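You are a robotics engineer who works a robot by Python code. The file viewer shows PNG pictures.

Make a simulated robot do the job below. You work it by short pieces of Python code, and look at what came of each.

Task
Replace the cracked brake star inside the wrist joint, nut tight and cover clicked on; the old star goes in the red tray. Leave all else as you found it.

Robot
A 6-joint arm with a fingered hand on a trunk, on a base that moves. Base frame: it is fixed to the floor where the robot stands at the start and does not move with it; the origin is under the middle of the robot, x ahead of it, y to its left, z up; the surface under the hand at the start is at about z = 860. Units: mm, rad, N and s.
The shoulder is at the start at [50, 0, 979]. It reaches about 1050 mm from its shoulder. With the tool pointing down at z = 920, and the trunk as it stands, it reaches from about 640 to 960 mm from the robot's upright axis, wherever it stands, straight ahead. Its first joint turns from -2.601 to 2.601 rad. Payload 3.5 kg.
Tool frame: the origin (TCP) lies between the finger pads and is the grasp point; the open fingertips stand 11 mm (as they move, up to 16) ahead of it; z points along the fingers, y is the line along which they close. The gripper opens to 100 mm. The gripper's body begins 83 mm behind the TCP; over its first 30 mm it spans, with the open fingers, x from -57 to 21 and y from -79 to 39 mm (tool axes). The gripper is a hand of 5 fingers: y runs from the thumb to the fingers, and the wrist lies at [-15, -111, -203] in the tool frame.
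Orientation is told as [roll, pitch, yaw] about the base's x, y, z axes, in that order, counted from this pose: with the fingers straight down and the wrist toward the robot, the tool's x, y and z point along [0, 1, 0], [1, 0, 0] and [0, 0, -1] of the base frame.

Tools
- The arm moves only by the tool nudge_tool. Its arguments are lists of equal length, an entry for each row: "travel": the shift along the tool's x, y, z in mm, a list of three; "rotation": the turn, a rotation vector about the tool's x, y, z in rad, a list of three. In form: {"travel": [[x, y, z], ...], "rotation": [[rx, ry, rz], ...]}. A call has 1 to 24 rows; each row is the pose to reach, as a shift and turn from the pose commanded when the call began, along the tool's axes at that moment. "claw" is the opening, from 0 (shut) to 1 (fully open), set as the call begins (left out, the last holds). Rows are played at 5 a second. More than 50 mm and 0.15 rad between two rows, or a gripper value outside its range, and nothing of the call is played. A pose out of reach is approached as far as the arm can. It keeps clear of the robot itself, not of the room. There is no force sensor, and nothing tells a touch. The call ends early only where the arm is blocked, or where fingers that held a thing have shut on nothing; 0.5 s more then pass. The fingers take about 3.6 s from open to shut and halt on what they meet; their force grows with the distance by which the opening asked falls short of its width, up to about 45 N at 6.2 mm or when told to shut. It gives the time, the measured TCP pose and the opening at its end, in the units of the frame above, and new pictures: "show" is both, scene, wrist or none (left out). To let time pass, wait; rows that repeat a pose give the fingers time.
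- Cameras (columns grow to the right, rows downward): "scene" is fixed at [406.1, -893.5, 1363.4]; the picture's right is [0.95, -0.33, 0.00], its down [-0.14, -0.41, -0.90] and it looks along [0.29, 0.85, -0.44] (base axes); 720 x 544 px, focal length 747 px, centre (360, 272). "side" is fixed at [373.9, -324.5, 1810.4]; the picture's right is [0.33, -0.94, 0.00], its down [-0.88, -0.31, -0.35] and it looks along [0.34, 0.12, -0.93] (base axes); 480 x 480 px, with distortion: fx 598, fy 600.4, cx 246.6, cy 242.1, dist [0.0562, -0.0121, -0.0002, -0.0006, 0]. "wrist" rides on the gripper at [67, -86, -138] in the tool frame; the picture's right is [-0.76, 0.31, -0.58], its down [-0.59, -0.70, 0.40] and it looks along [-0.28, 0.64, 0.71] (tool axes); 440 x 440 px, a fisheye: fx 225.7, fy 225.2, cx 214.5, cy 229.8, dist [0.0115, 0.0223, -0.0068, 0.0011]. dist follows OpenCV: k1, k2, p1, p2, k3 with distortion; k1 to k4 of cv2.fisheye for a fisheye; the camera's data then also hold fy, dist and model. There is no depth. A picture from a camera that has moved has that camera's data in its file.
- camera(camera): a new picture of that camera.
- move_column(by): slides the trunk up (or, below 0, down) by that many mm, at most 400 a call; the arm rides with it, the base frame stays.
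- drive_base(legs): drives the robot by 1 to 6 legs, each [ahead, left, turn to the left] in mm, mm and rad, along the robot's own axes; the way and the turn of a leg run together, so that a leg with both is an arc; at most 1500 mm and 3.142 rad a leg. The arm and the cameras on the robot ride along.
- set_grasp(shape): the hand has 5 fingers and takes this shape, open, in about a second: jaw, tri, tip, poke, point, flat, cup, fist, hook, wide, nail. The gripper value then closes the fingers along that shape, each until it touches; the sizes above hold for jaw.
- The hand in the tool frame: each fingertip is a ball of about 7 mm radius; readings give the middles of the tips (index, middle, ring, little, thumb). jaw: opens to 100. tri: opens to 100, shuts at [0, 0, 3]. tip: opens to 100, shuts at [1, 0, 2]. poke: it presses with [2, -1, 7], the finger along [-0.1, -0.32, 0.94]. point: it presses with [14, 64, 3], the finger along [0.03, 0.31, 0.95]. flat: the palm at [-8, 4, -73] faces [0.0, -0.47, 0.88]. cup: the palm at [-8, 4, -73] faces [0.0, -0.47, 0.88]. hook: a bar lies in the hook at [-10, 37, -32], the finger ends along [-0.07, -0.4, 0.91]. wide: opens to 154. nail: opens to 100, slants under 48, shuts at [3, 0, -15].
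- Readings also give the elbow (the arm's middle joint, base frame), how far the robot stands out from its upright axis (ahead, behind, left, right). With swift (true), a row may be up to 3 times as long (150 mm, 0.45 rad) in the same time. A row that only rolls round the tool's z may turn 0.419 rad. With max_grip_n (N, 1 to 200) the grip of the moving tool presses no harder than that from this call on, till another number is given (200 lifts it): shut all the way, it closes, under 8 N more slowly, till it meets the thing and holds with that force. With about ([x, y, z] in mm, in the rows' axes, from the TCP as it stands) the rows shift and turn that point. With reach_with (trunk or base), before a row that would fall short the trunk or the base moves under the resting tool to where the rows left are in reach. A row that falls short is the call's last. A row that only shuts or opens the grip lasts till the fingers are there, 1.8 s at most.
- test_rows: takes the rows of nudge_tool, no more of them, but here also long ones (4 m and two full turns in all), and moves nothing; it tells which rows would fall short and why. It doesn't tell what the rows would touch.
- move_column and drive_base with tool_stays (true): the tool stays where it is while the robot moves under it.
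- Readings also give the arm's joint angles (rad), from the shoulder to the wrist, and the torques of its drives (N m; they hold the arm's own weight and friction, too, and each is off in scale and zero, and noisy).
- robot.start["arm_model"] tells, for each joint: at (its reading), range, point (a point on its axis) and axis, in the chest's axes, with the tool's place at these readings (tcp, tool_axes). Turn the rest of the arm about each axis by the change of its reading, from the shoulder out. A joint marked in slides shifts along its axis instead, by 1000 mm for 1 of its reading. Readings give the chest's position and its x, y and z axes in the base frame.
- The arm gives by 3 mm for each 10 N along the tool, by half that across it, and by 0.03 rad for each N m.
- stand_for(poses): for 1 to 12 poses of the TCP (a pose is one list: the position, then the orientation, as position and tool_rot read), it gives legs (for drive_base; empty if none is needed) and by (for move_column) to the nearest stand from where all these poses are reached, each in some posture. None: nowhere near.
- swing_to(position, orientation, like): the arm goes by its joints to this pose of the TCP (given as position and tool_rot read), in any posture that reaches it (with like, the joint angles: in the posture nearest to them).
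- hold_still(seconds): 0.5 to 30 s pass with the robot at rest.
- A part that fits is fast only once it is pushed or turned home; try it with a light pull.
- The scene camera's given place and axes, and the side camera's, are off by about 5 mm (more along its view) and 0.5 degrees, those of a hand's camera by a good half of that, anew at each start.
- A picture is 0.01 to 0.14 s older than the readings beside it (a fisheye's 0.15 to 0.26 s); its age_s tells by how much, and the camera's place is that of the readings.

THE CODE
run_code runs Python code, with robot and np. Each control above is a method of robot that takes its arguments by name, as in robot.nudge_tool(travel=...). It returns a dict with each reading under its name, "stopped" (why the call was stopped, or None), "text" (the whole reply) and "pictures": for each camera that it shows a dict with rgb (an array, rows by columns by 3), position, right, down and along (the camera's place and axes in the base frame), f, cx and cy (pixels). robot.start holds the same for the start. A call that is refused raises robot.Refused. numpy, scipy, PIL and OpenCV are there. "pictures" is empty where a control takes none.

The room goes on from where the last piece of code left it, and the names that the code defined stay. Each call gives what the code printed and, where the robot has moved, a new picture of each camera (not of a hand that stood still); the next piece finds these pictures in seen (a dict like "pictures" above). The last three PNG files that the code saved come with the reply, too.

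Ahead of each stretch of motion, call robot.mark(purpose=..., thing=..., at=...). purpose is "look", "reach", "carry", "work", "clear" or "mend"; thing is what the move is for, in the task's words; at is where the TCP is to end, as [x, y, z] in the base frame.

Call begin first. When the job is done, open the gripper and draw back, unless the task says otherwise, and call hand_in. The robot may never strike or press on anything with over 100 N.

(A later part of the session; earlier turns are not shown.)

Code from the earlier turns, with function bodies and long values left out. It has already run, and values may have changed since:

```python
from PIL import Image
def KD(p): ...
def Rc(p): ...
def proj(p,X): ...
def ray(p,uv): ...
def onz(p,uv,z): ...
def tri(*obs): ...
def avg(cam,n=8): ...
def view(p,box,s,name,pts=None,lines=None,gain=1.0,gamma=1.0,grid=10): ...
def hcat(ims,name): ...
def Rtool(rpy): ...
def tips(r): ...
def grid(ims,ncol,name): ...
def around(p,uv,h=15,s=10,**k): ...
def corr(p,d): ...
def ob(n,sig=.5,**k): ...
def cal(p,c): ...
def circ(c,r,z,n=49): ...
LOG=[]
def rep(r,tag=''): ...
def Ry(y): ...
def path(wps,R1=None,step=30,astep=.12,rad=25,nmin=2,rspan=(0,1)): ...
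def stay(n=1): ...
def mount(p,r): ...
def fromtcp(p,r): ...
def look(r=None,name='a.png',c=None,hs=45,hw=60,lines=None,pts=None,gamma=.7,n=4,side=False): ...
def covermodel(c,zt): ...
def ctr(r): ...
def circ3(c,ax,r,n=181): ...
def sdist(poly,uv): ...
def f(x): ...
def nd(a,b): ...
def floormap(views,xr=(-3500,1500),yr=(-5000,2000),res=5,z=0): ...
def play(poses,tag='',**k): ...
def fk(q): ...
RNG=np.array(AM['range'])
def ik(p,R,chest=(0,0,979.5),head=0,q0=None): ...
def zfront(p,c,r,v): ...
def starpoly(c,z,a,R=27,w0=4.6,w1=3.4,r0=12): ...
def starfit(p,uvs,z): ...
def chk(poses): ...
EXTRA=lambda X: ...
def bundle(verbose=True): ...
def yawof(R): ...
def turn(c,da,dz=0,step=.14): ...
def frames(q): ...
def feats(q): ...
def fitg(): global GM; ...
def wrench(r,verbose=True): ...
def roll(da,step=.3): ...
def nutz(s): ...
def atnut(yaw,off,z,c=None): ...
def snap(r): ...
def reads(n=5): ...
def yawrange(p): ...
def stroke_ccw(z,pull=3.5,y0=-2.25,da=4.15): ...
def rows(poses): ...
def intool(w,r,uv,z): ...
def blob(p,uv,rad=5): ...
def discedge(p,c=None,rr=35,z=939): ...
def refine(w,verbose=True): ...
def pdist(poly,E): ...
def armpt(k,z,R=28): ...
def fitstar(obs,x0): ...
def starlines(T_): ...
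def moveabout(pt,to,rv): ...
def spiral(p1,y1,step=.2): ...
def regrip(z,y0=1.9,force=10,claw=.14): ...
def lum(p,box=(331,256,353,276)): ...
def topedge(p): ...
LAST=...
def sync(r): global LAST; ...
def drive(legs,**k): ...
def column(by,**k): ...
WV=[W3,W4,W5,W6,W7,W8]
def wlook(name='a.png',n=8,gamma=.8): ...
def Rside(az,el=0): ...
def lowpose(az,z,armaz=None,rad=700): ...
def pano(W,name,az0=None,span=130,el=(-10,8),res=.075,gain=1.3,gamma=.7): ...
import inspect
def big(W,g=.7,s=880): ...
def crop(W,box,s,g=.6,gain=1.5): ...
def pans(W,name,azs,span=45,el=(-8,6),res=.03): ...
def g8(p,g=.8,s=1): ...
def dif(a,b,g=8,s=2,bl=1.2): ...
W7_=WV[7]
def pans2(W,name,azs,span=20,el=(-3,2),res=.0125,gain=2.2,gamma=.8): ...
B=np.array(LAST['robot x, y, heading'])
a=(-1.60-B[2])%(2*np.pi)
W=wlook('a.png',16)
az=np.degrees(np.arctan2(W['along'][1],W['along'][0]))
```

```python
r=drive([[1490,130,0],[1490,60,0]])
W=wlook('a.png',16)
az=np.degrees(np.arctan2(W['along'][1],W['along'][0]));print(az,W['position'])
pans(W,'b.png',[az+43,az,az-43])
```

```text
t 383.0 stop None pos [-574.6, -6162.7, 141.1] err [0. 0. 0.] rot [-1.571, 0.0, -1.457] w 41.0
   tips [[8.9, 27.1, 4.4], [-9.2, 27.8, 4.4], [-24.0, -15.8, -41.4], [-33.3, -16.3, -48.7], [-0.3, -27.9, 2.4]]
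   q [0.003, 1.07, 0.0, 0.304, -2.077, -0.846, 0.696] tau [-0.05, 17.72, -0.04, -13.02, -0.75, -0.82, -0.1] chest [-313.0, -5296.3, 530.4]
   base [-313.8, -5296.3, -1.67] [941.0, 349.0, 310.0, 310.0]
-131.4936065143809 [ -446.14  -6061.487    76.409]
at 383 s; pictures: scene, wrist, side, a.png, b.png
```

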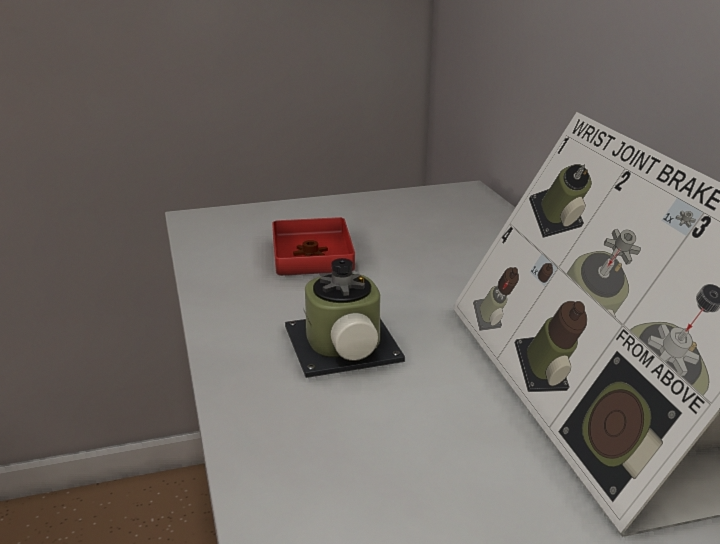

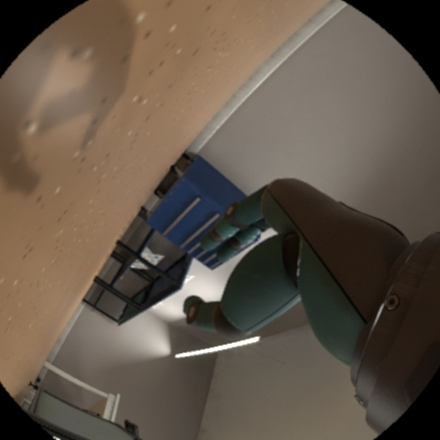

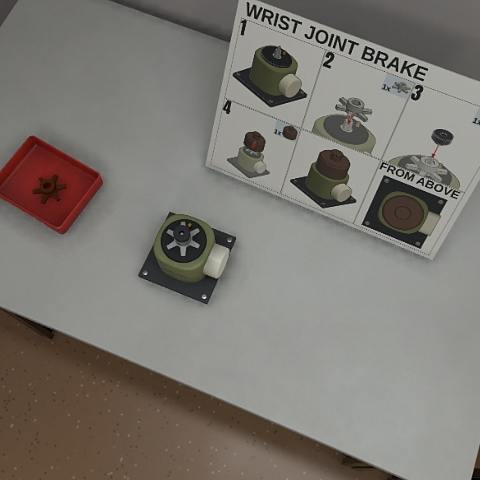

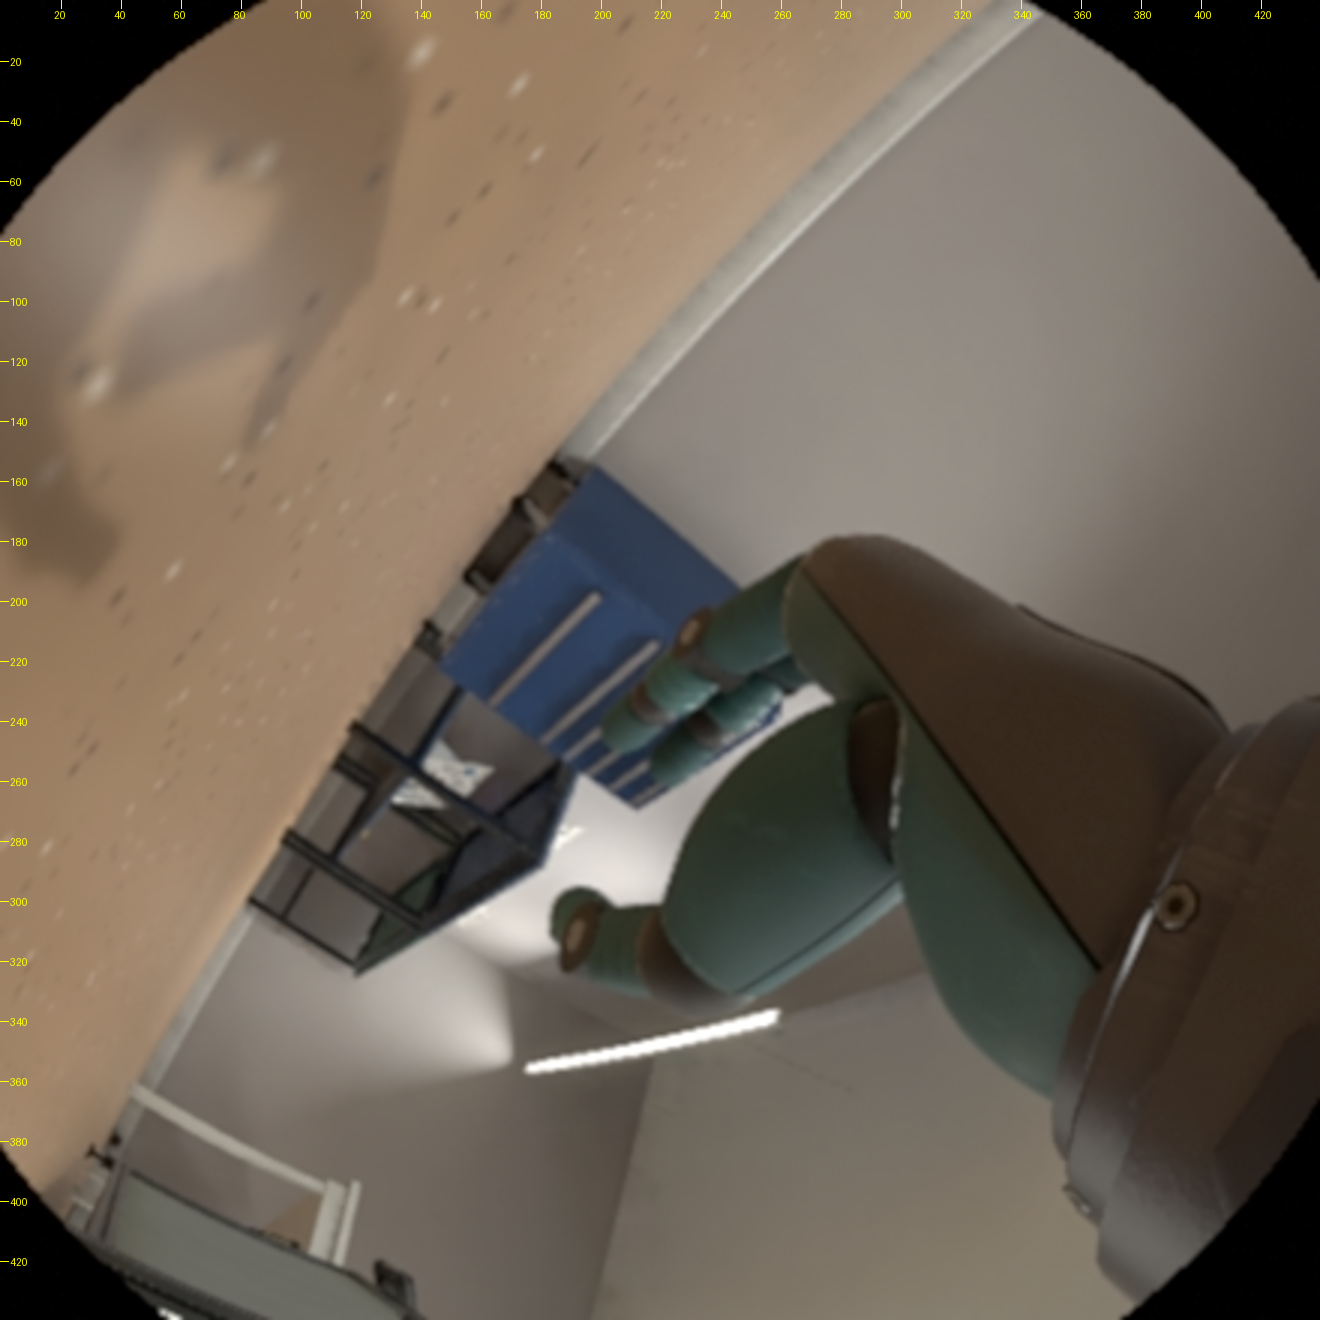

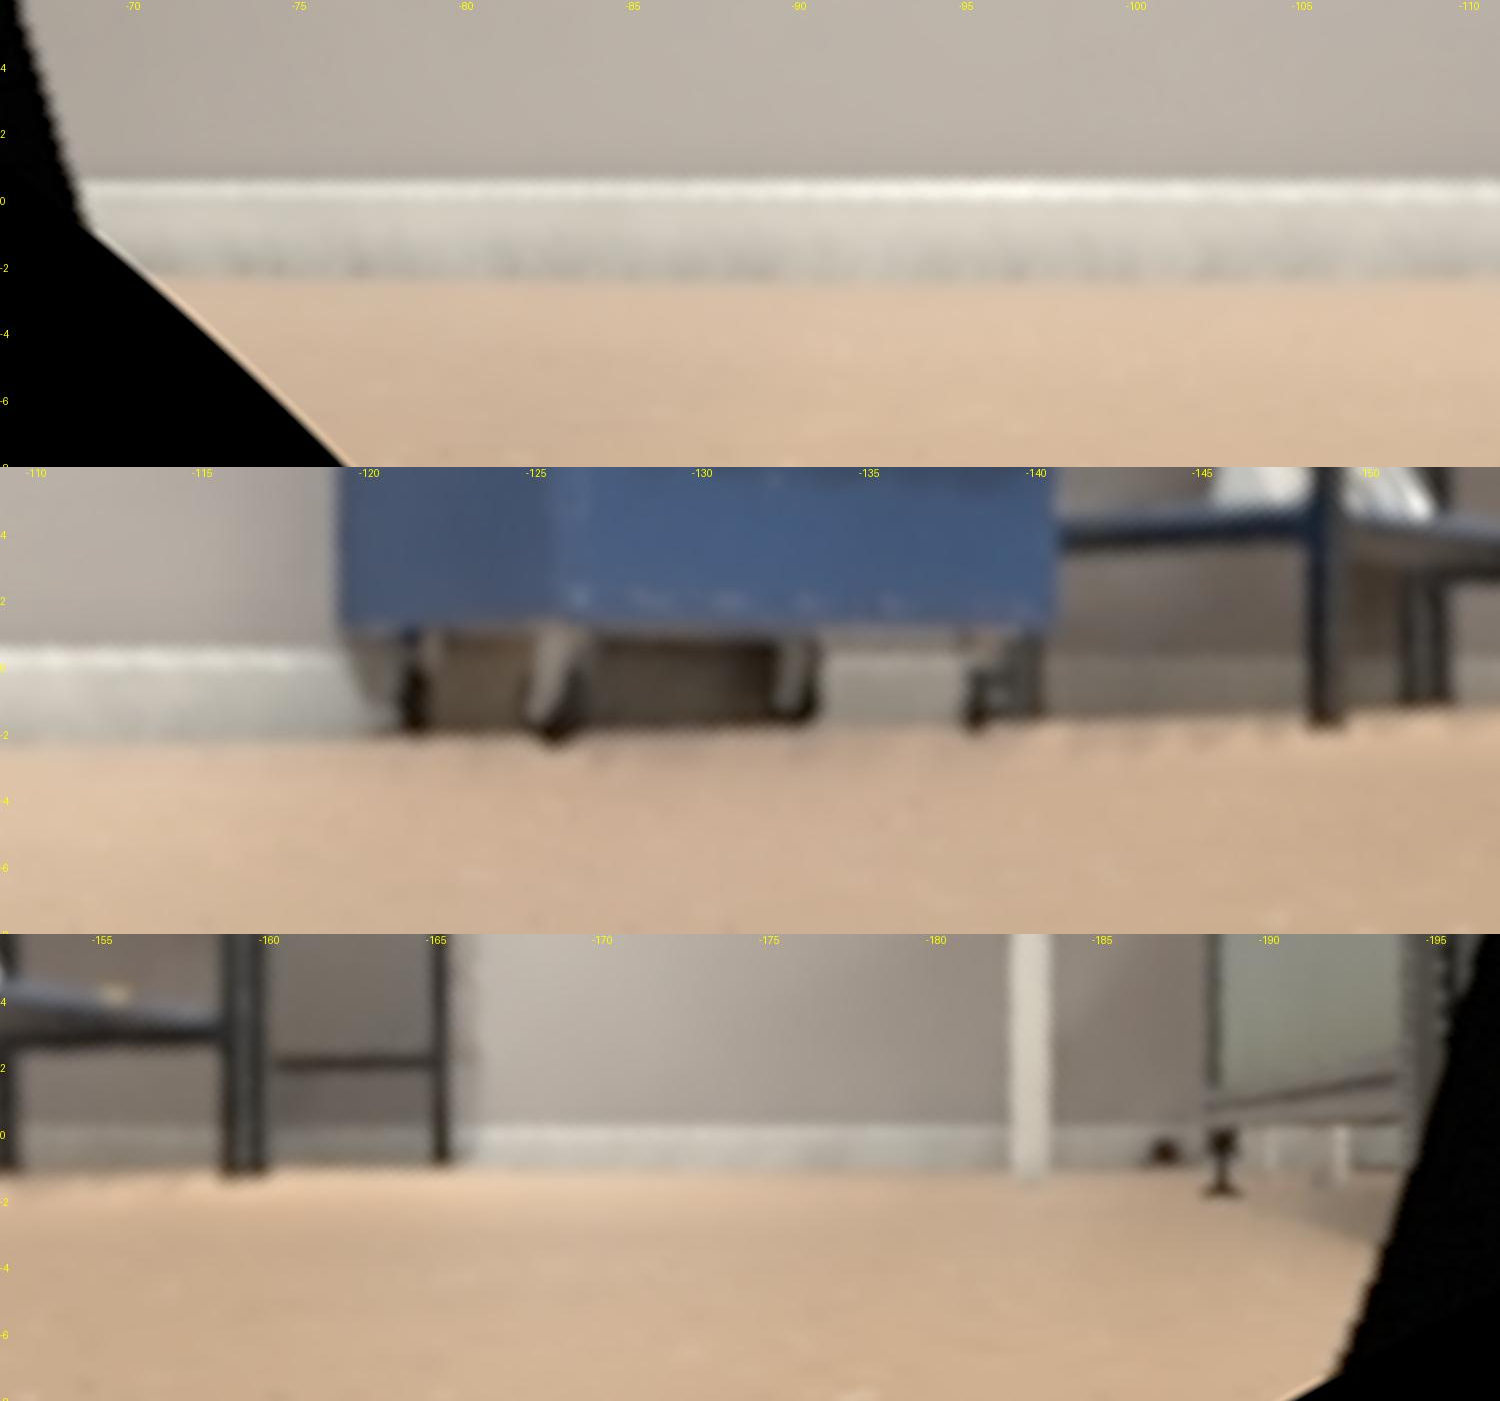

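```python
W=wlook('/tmp/x.png',48)
pano(W,'a.png',az0=-187,span=10,el=(-3,3),res=.008,gain=2.2,gamma=.8)
pano(W,'b.png',az0=-175,span=60,el=(-8,32),res=.04,gain=1.6,gamma=.8)
pano(WV[6],'c.png',az0=-150,span=50,el=(-20,10),res=.033,gain=1,gamma=.9)
```

```text
at 383 s; pictures: a.png, b.png, c.png
```

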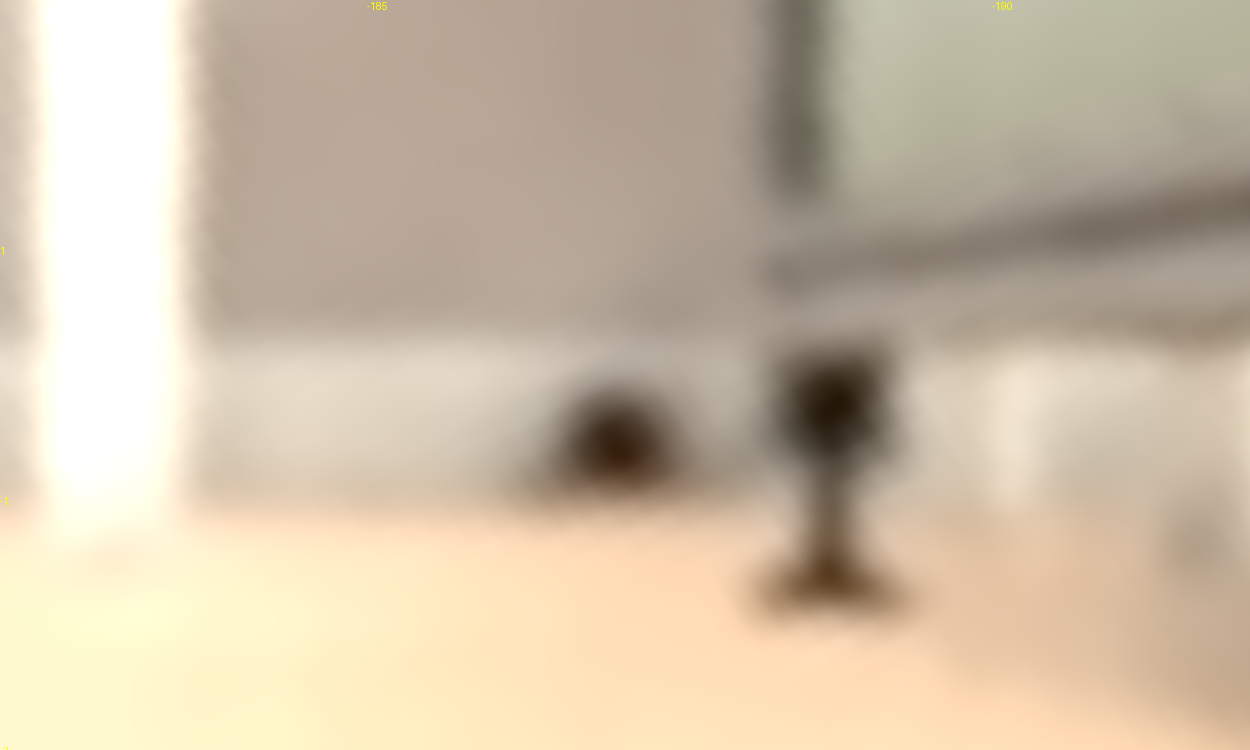

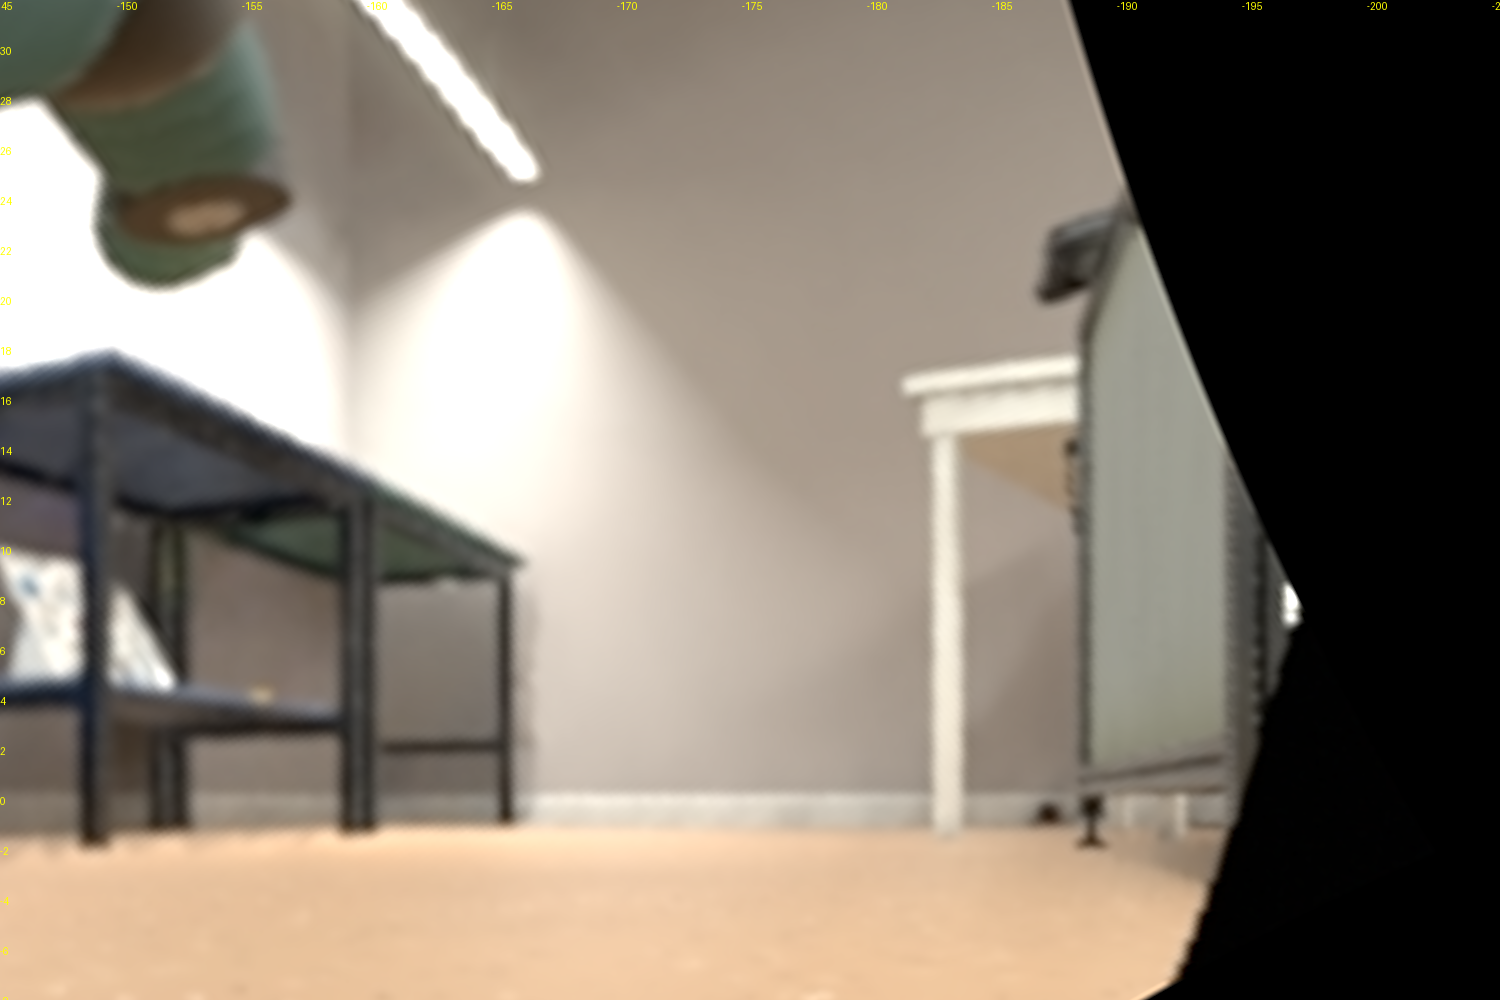

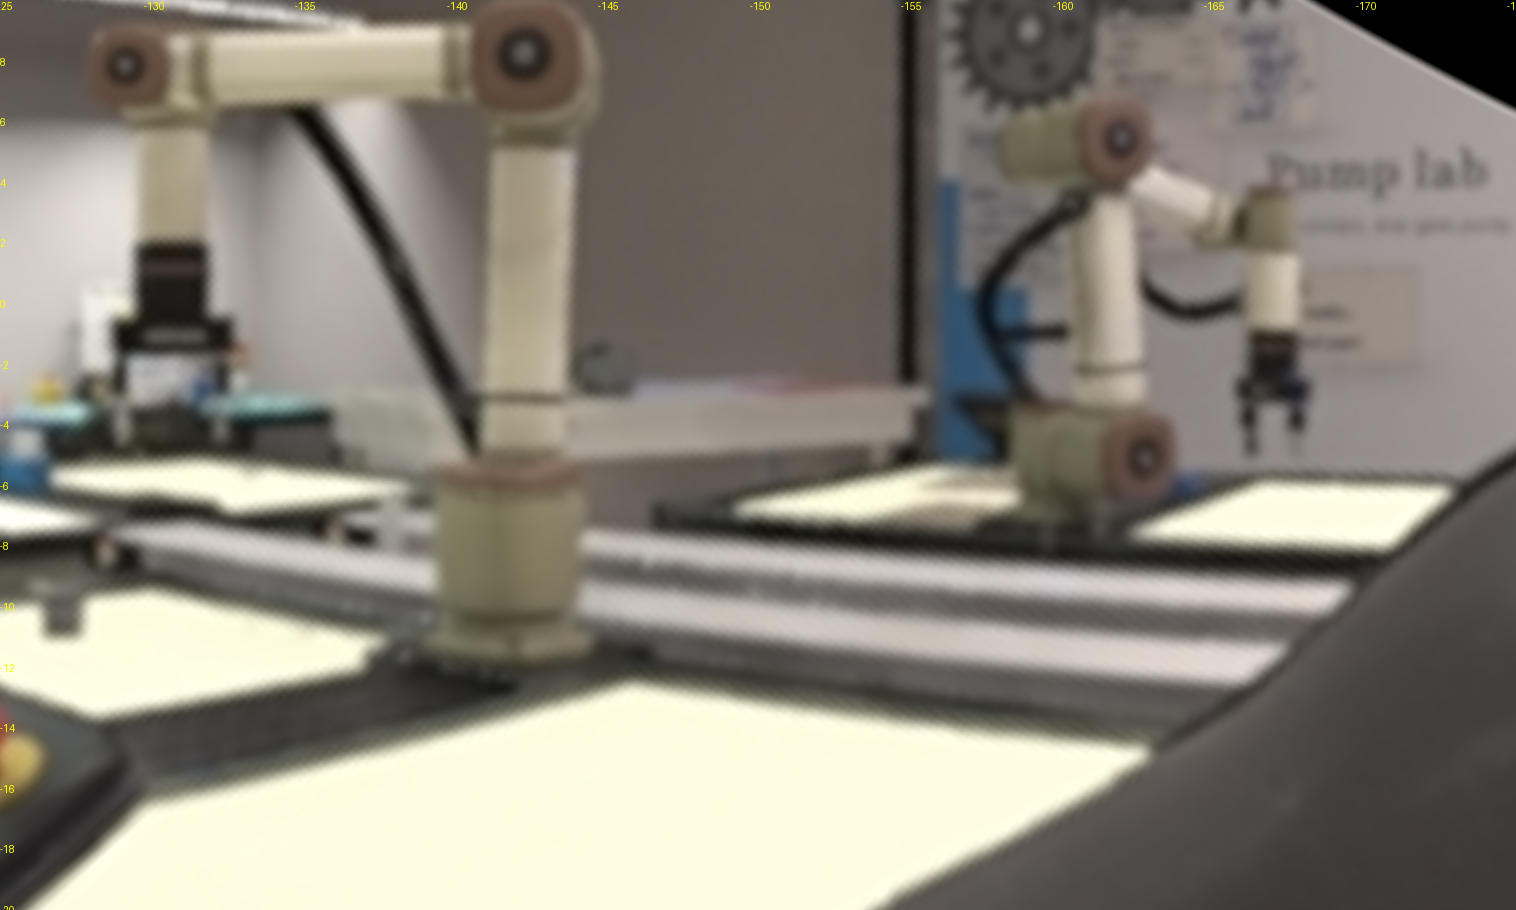

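```python
WB=W
robot.mark(purpose='mend',thing='cover',at=[-3750,-6310,140])
r=drive([[450,0,0],[1444,0,-1.53],[1490,0,0]])
W=wlook('a.png',24)
az=np.degrees(np.arctan2(W['along'][1],W['along'][0]));print(az,W['position'])
pans(W,'b.png',[az+43,az,az-43])
pano(W,'c.png',span=130,el=(-10,50),res=.08)
```

```text
t 399.3 stop None pos [-3711.1, -6267.7, 140.0] err [0. 0. 0.] rot [-1.571, -0.002, -2.994] w 41.0
   tips [[8.9, 27.1, 4.4], [-9.2, 27.8, 4.4], [-24.0, -15.8, -41.4], [-33.3, -16.3, -48.7], [-0.3, -27.9, 2.4]]
   q [0.003, 1.07, 0.0, 0.304, -2.077, -0.846, 0.696] tau [-0.26, 18.24, -0.11, -13.28, -0.76, -0.83, -0.07] chest [-2835.3, -6500.6, 531.5]
   base [-2834.9, -6498.1, 3.08] [941.0, 318.0, 310.0, 310.0]
140.41755964725868 [-3605.732 -6392.686    75.137]
at 399 s; pictures: scene, wrist, side, a.png, b.png, c.png
```

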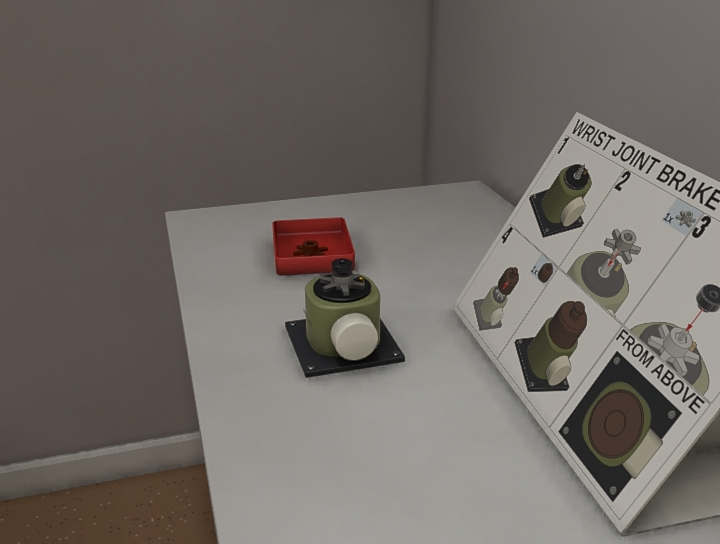

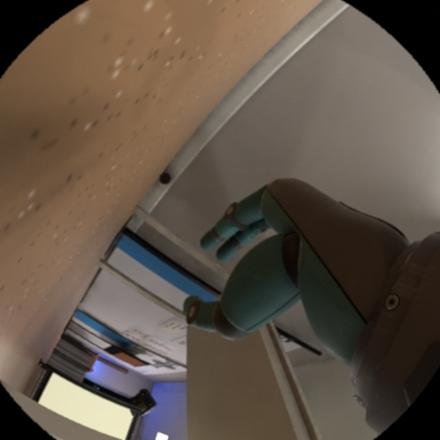

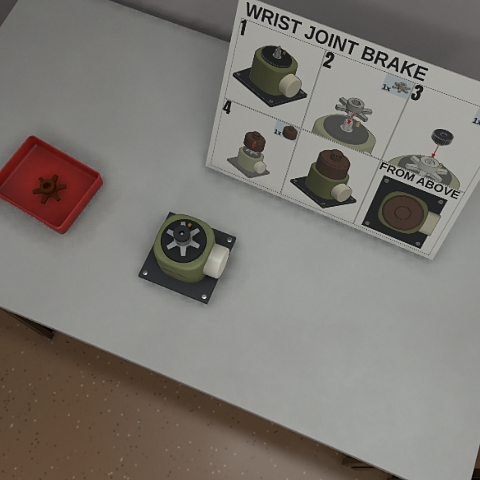

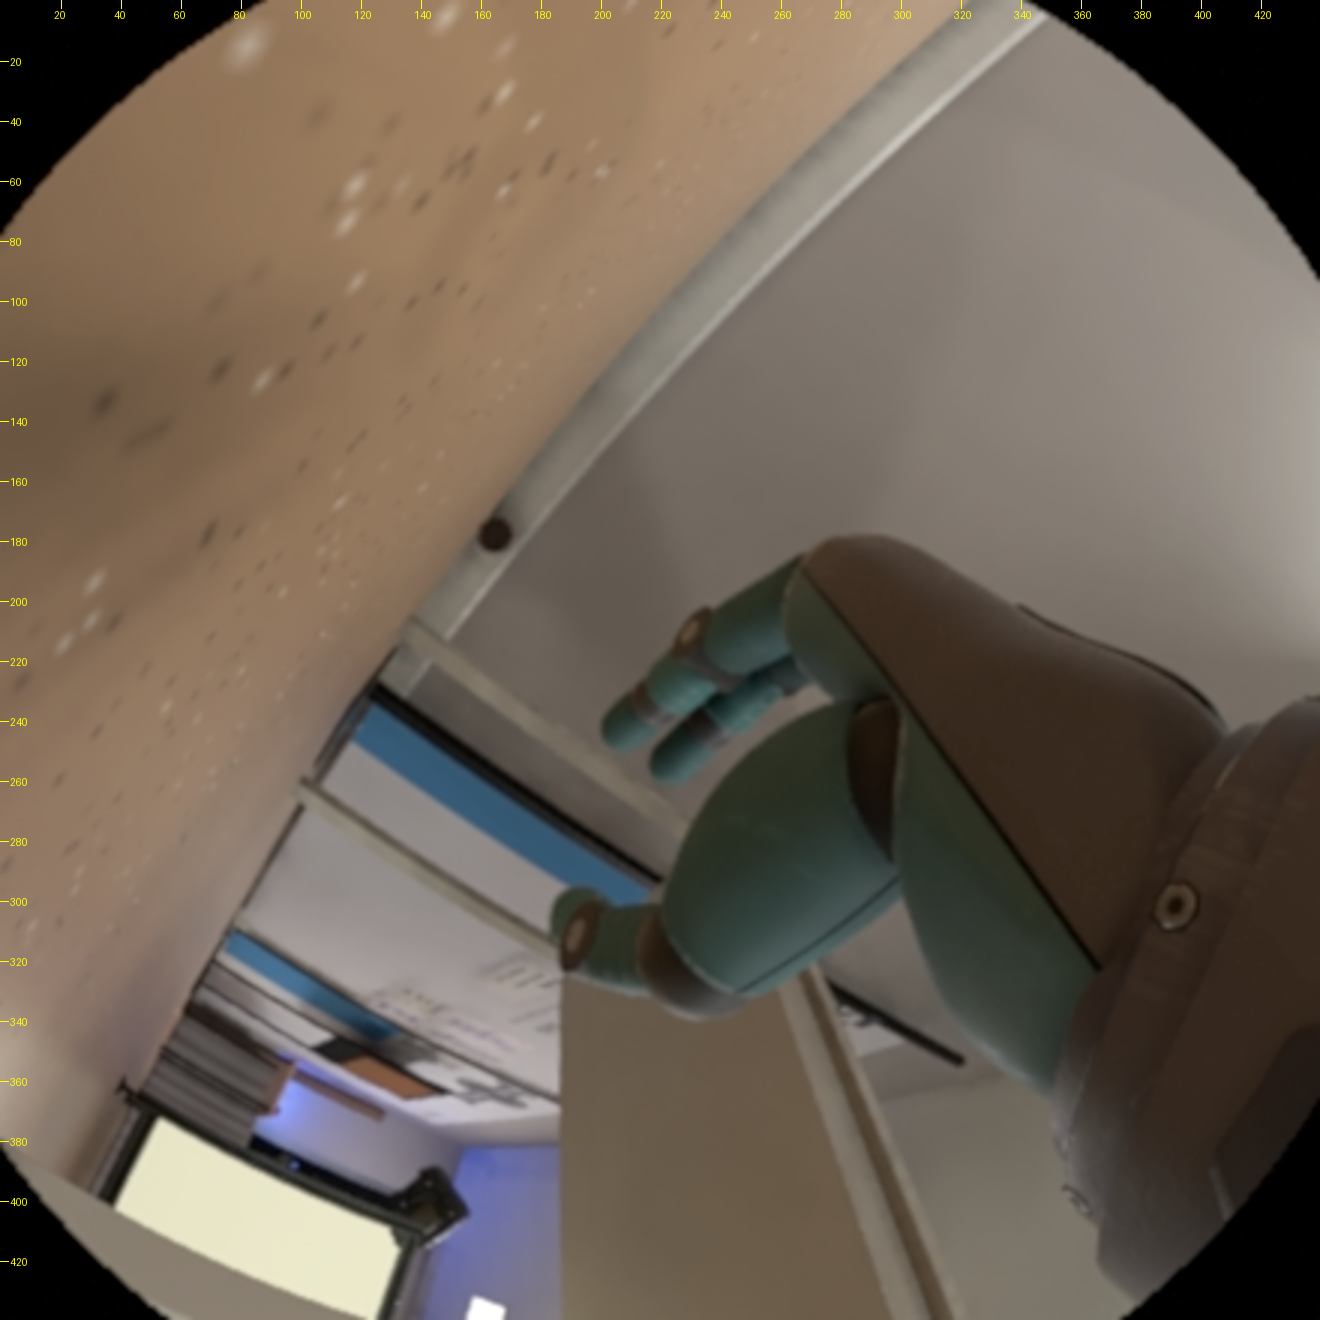

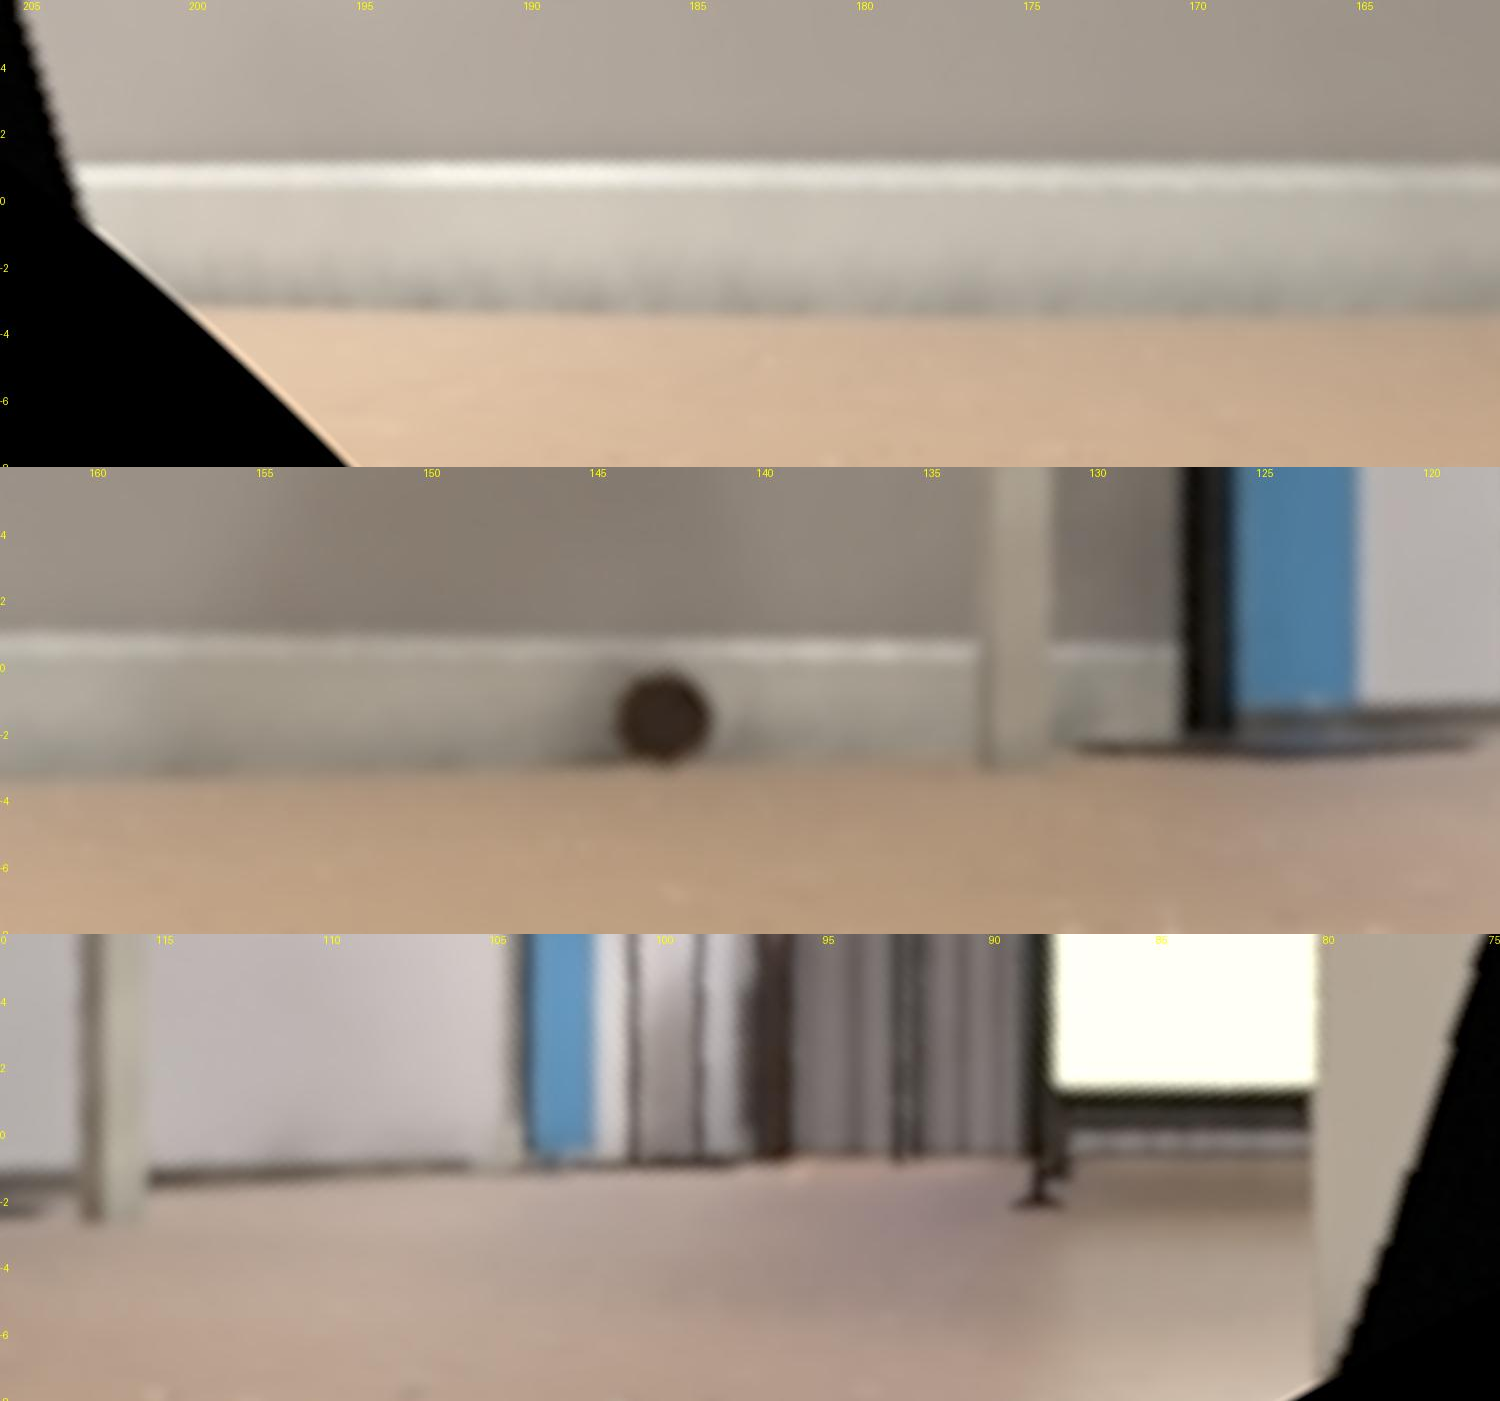

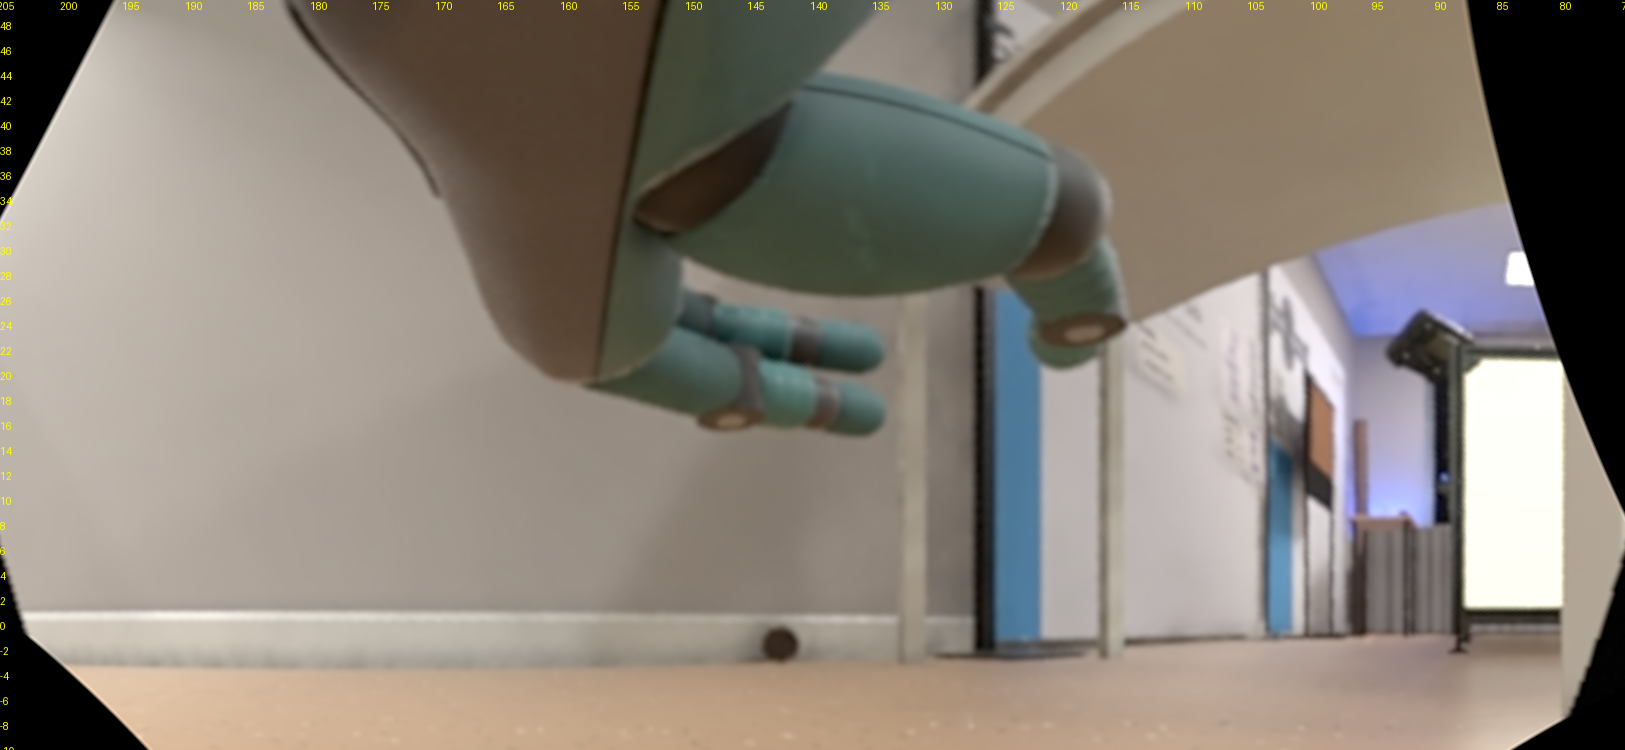

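```python
WC=wlook('/tmp/x.png',64)
pano(WC,'a.png',az0=143,span=8,el=(-5,2),res=.008,gain=3.5,gamma=.8)
def azuv(W,az,el):
    a,e=np.radians(az),np.radians(el);return proj(W,(W['position']+1000*np.array([np.cos(a)*np.cos(e),np.sin(a)*np.cos(e),np.sin(e)]))[None])[0]
print(tri((WB,azuv(WB,-186.92,-.5)),(WC,azuv(WC,143.05,-1.5))))
print(tri((WB,azuv(WB,-190.1,0)),(WC,azuv(WC,132.4,0))))
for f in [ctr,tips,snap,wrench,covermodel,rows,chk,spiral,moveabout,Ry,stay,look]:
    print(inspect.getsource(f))
print(RNG)
for e in LOG:
    r_=e[3]
    if r_['grip_width']<26 and r_['time']>40:
        try:print(r_['time'],r_['position'],r_['grip_width'],np.round(ctr(r_),1),r_['fingertips'][0],r_['fingertips'][1],r_['fingertips'][4])
        except Exception as ex:print(ex)
```

```text
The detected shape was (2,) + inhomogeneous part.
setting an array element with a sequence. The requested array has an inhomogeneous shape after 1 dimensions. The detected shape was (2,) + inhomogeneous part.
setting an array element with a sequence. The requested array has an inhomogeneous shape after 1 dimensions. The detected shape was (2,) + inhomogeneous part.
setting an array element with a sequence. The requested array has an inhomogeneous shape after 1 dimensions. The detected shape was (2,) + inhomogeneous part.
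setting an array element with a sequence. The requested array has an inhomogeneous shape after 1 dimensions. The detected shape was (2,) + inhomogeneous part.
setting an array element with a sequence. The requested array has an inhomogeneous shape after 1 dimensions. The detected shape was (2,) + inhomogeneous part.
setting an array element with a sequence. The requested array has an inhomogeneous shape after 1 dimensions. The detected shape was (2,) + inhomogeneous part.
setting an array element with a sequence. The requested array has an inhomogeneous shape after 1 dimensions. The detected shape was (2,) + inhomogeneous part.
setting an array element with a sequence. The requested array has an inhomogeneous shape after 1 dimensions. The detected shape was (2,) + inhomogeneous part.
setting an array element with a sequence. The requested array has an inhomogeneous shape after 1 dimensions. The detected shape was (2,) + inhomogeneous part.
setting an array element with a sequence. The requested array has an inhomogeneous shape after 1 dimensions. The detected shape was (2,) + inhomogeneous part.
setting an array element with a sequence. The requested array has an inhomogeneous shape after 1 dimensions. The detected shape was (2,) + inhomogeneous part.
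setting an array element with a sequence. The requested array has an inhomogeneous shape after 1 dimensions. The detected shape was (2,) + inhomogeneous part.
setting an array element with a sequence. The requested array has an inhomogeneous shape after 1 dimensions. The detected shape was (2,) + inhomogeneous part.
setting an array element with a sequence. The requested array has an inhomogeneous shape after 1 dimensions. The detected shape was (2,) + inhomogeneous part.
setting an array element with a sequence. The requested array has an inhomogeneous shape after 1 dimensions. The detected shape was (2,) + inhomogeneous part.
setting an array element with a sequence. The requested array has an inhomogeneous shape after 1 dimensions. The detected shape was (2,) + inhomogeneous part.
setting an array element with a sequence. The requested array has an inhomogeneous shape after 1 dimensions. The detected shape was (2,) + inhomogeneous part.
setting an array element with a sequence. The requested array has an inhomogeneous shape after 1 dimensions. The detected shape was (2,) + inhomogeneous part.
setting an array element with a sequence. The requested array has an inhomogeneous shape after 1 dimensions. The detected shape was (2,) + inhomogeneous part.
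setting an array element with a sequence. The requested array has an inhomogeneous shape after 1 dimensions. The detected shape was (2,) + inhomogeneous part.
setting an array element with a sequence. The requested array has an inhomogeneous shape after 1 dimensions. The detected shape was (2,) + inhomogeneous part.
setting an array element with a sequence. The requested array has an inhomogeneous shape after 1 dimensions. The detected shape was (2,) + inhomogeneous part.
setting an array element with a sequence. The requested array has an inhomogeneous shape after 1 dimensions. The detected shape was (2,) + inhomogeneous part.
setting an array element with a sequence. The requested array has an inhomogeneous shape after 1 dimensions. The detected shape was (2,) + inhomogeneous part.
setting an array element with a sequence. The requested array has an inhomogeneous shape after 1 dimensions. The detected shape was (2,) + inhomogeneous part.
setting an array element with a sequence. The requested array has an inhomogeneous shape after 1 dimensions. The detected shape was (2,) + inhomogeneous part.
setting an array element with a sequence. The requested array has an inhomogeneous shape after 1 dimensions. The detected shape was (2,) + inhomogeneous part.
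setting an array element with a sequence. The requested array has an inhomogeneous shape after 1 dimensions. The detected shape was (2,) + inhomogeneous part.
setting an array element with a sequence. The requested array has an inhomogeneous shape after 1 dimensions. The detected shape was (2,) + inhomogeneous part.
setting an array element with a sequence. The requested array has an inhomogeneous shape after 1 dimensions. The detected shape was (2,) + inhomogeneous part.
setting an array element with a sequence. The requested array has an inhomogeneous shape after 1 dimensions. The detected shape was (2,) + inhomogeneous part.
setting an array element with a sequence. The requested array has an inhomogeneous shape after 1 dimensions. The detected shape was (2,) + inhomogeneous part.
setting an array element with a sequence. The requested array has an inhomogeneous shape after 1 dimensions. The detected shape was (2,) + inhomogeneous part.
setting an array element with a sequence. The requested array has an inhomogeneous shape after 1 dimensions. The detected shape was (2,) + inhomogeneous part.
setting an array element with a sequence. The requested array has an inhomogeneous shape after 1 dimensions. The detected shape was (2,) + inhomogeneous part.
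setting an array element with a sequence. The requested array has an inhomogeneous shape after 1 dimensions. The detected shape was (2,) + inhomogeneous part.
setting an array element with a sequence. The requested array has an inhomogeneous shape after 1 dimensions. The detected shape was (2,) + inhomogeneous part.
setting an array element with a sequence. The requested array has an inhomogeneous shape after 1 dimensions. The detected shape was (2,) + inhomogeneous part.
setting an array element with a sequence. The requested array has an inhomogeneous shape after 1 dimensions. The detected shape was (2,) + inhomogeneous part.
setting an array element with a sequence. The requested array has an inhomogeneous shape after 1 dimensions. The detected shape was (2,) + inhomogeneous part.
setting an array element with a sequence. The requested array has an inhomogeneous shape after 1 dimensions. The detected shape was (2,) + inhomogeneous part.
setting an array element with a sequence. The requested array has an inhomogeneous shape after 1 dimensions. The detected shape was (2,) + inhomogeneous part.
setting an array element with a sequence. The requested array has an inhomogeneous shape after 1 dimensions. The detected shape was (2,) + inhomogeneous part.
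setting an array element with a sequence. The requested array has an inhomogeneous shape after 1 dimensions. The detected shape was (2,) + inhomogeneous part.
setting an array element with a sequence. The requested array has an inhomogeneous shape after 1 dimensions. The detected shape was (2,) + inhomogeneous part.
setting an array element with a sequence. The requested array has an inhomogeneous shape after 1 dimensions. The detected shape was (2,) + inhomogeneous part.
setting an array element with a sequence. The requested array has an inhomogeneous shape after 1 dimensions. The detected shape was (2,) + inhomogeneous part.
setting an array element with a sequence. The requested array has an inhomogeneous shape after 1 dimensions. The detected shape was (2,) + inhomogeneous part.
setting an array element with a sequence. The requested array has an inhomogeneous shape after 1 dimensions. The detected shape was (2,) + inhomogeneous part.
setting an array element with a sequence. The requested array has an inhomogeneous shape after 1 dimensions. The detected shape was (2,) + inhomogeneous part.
at 399 s; pictures: x.png, a.png
```

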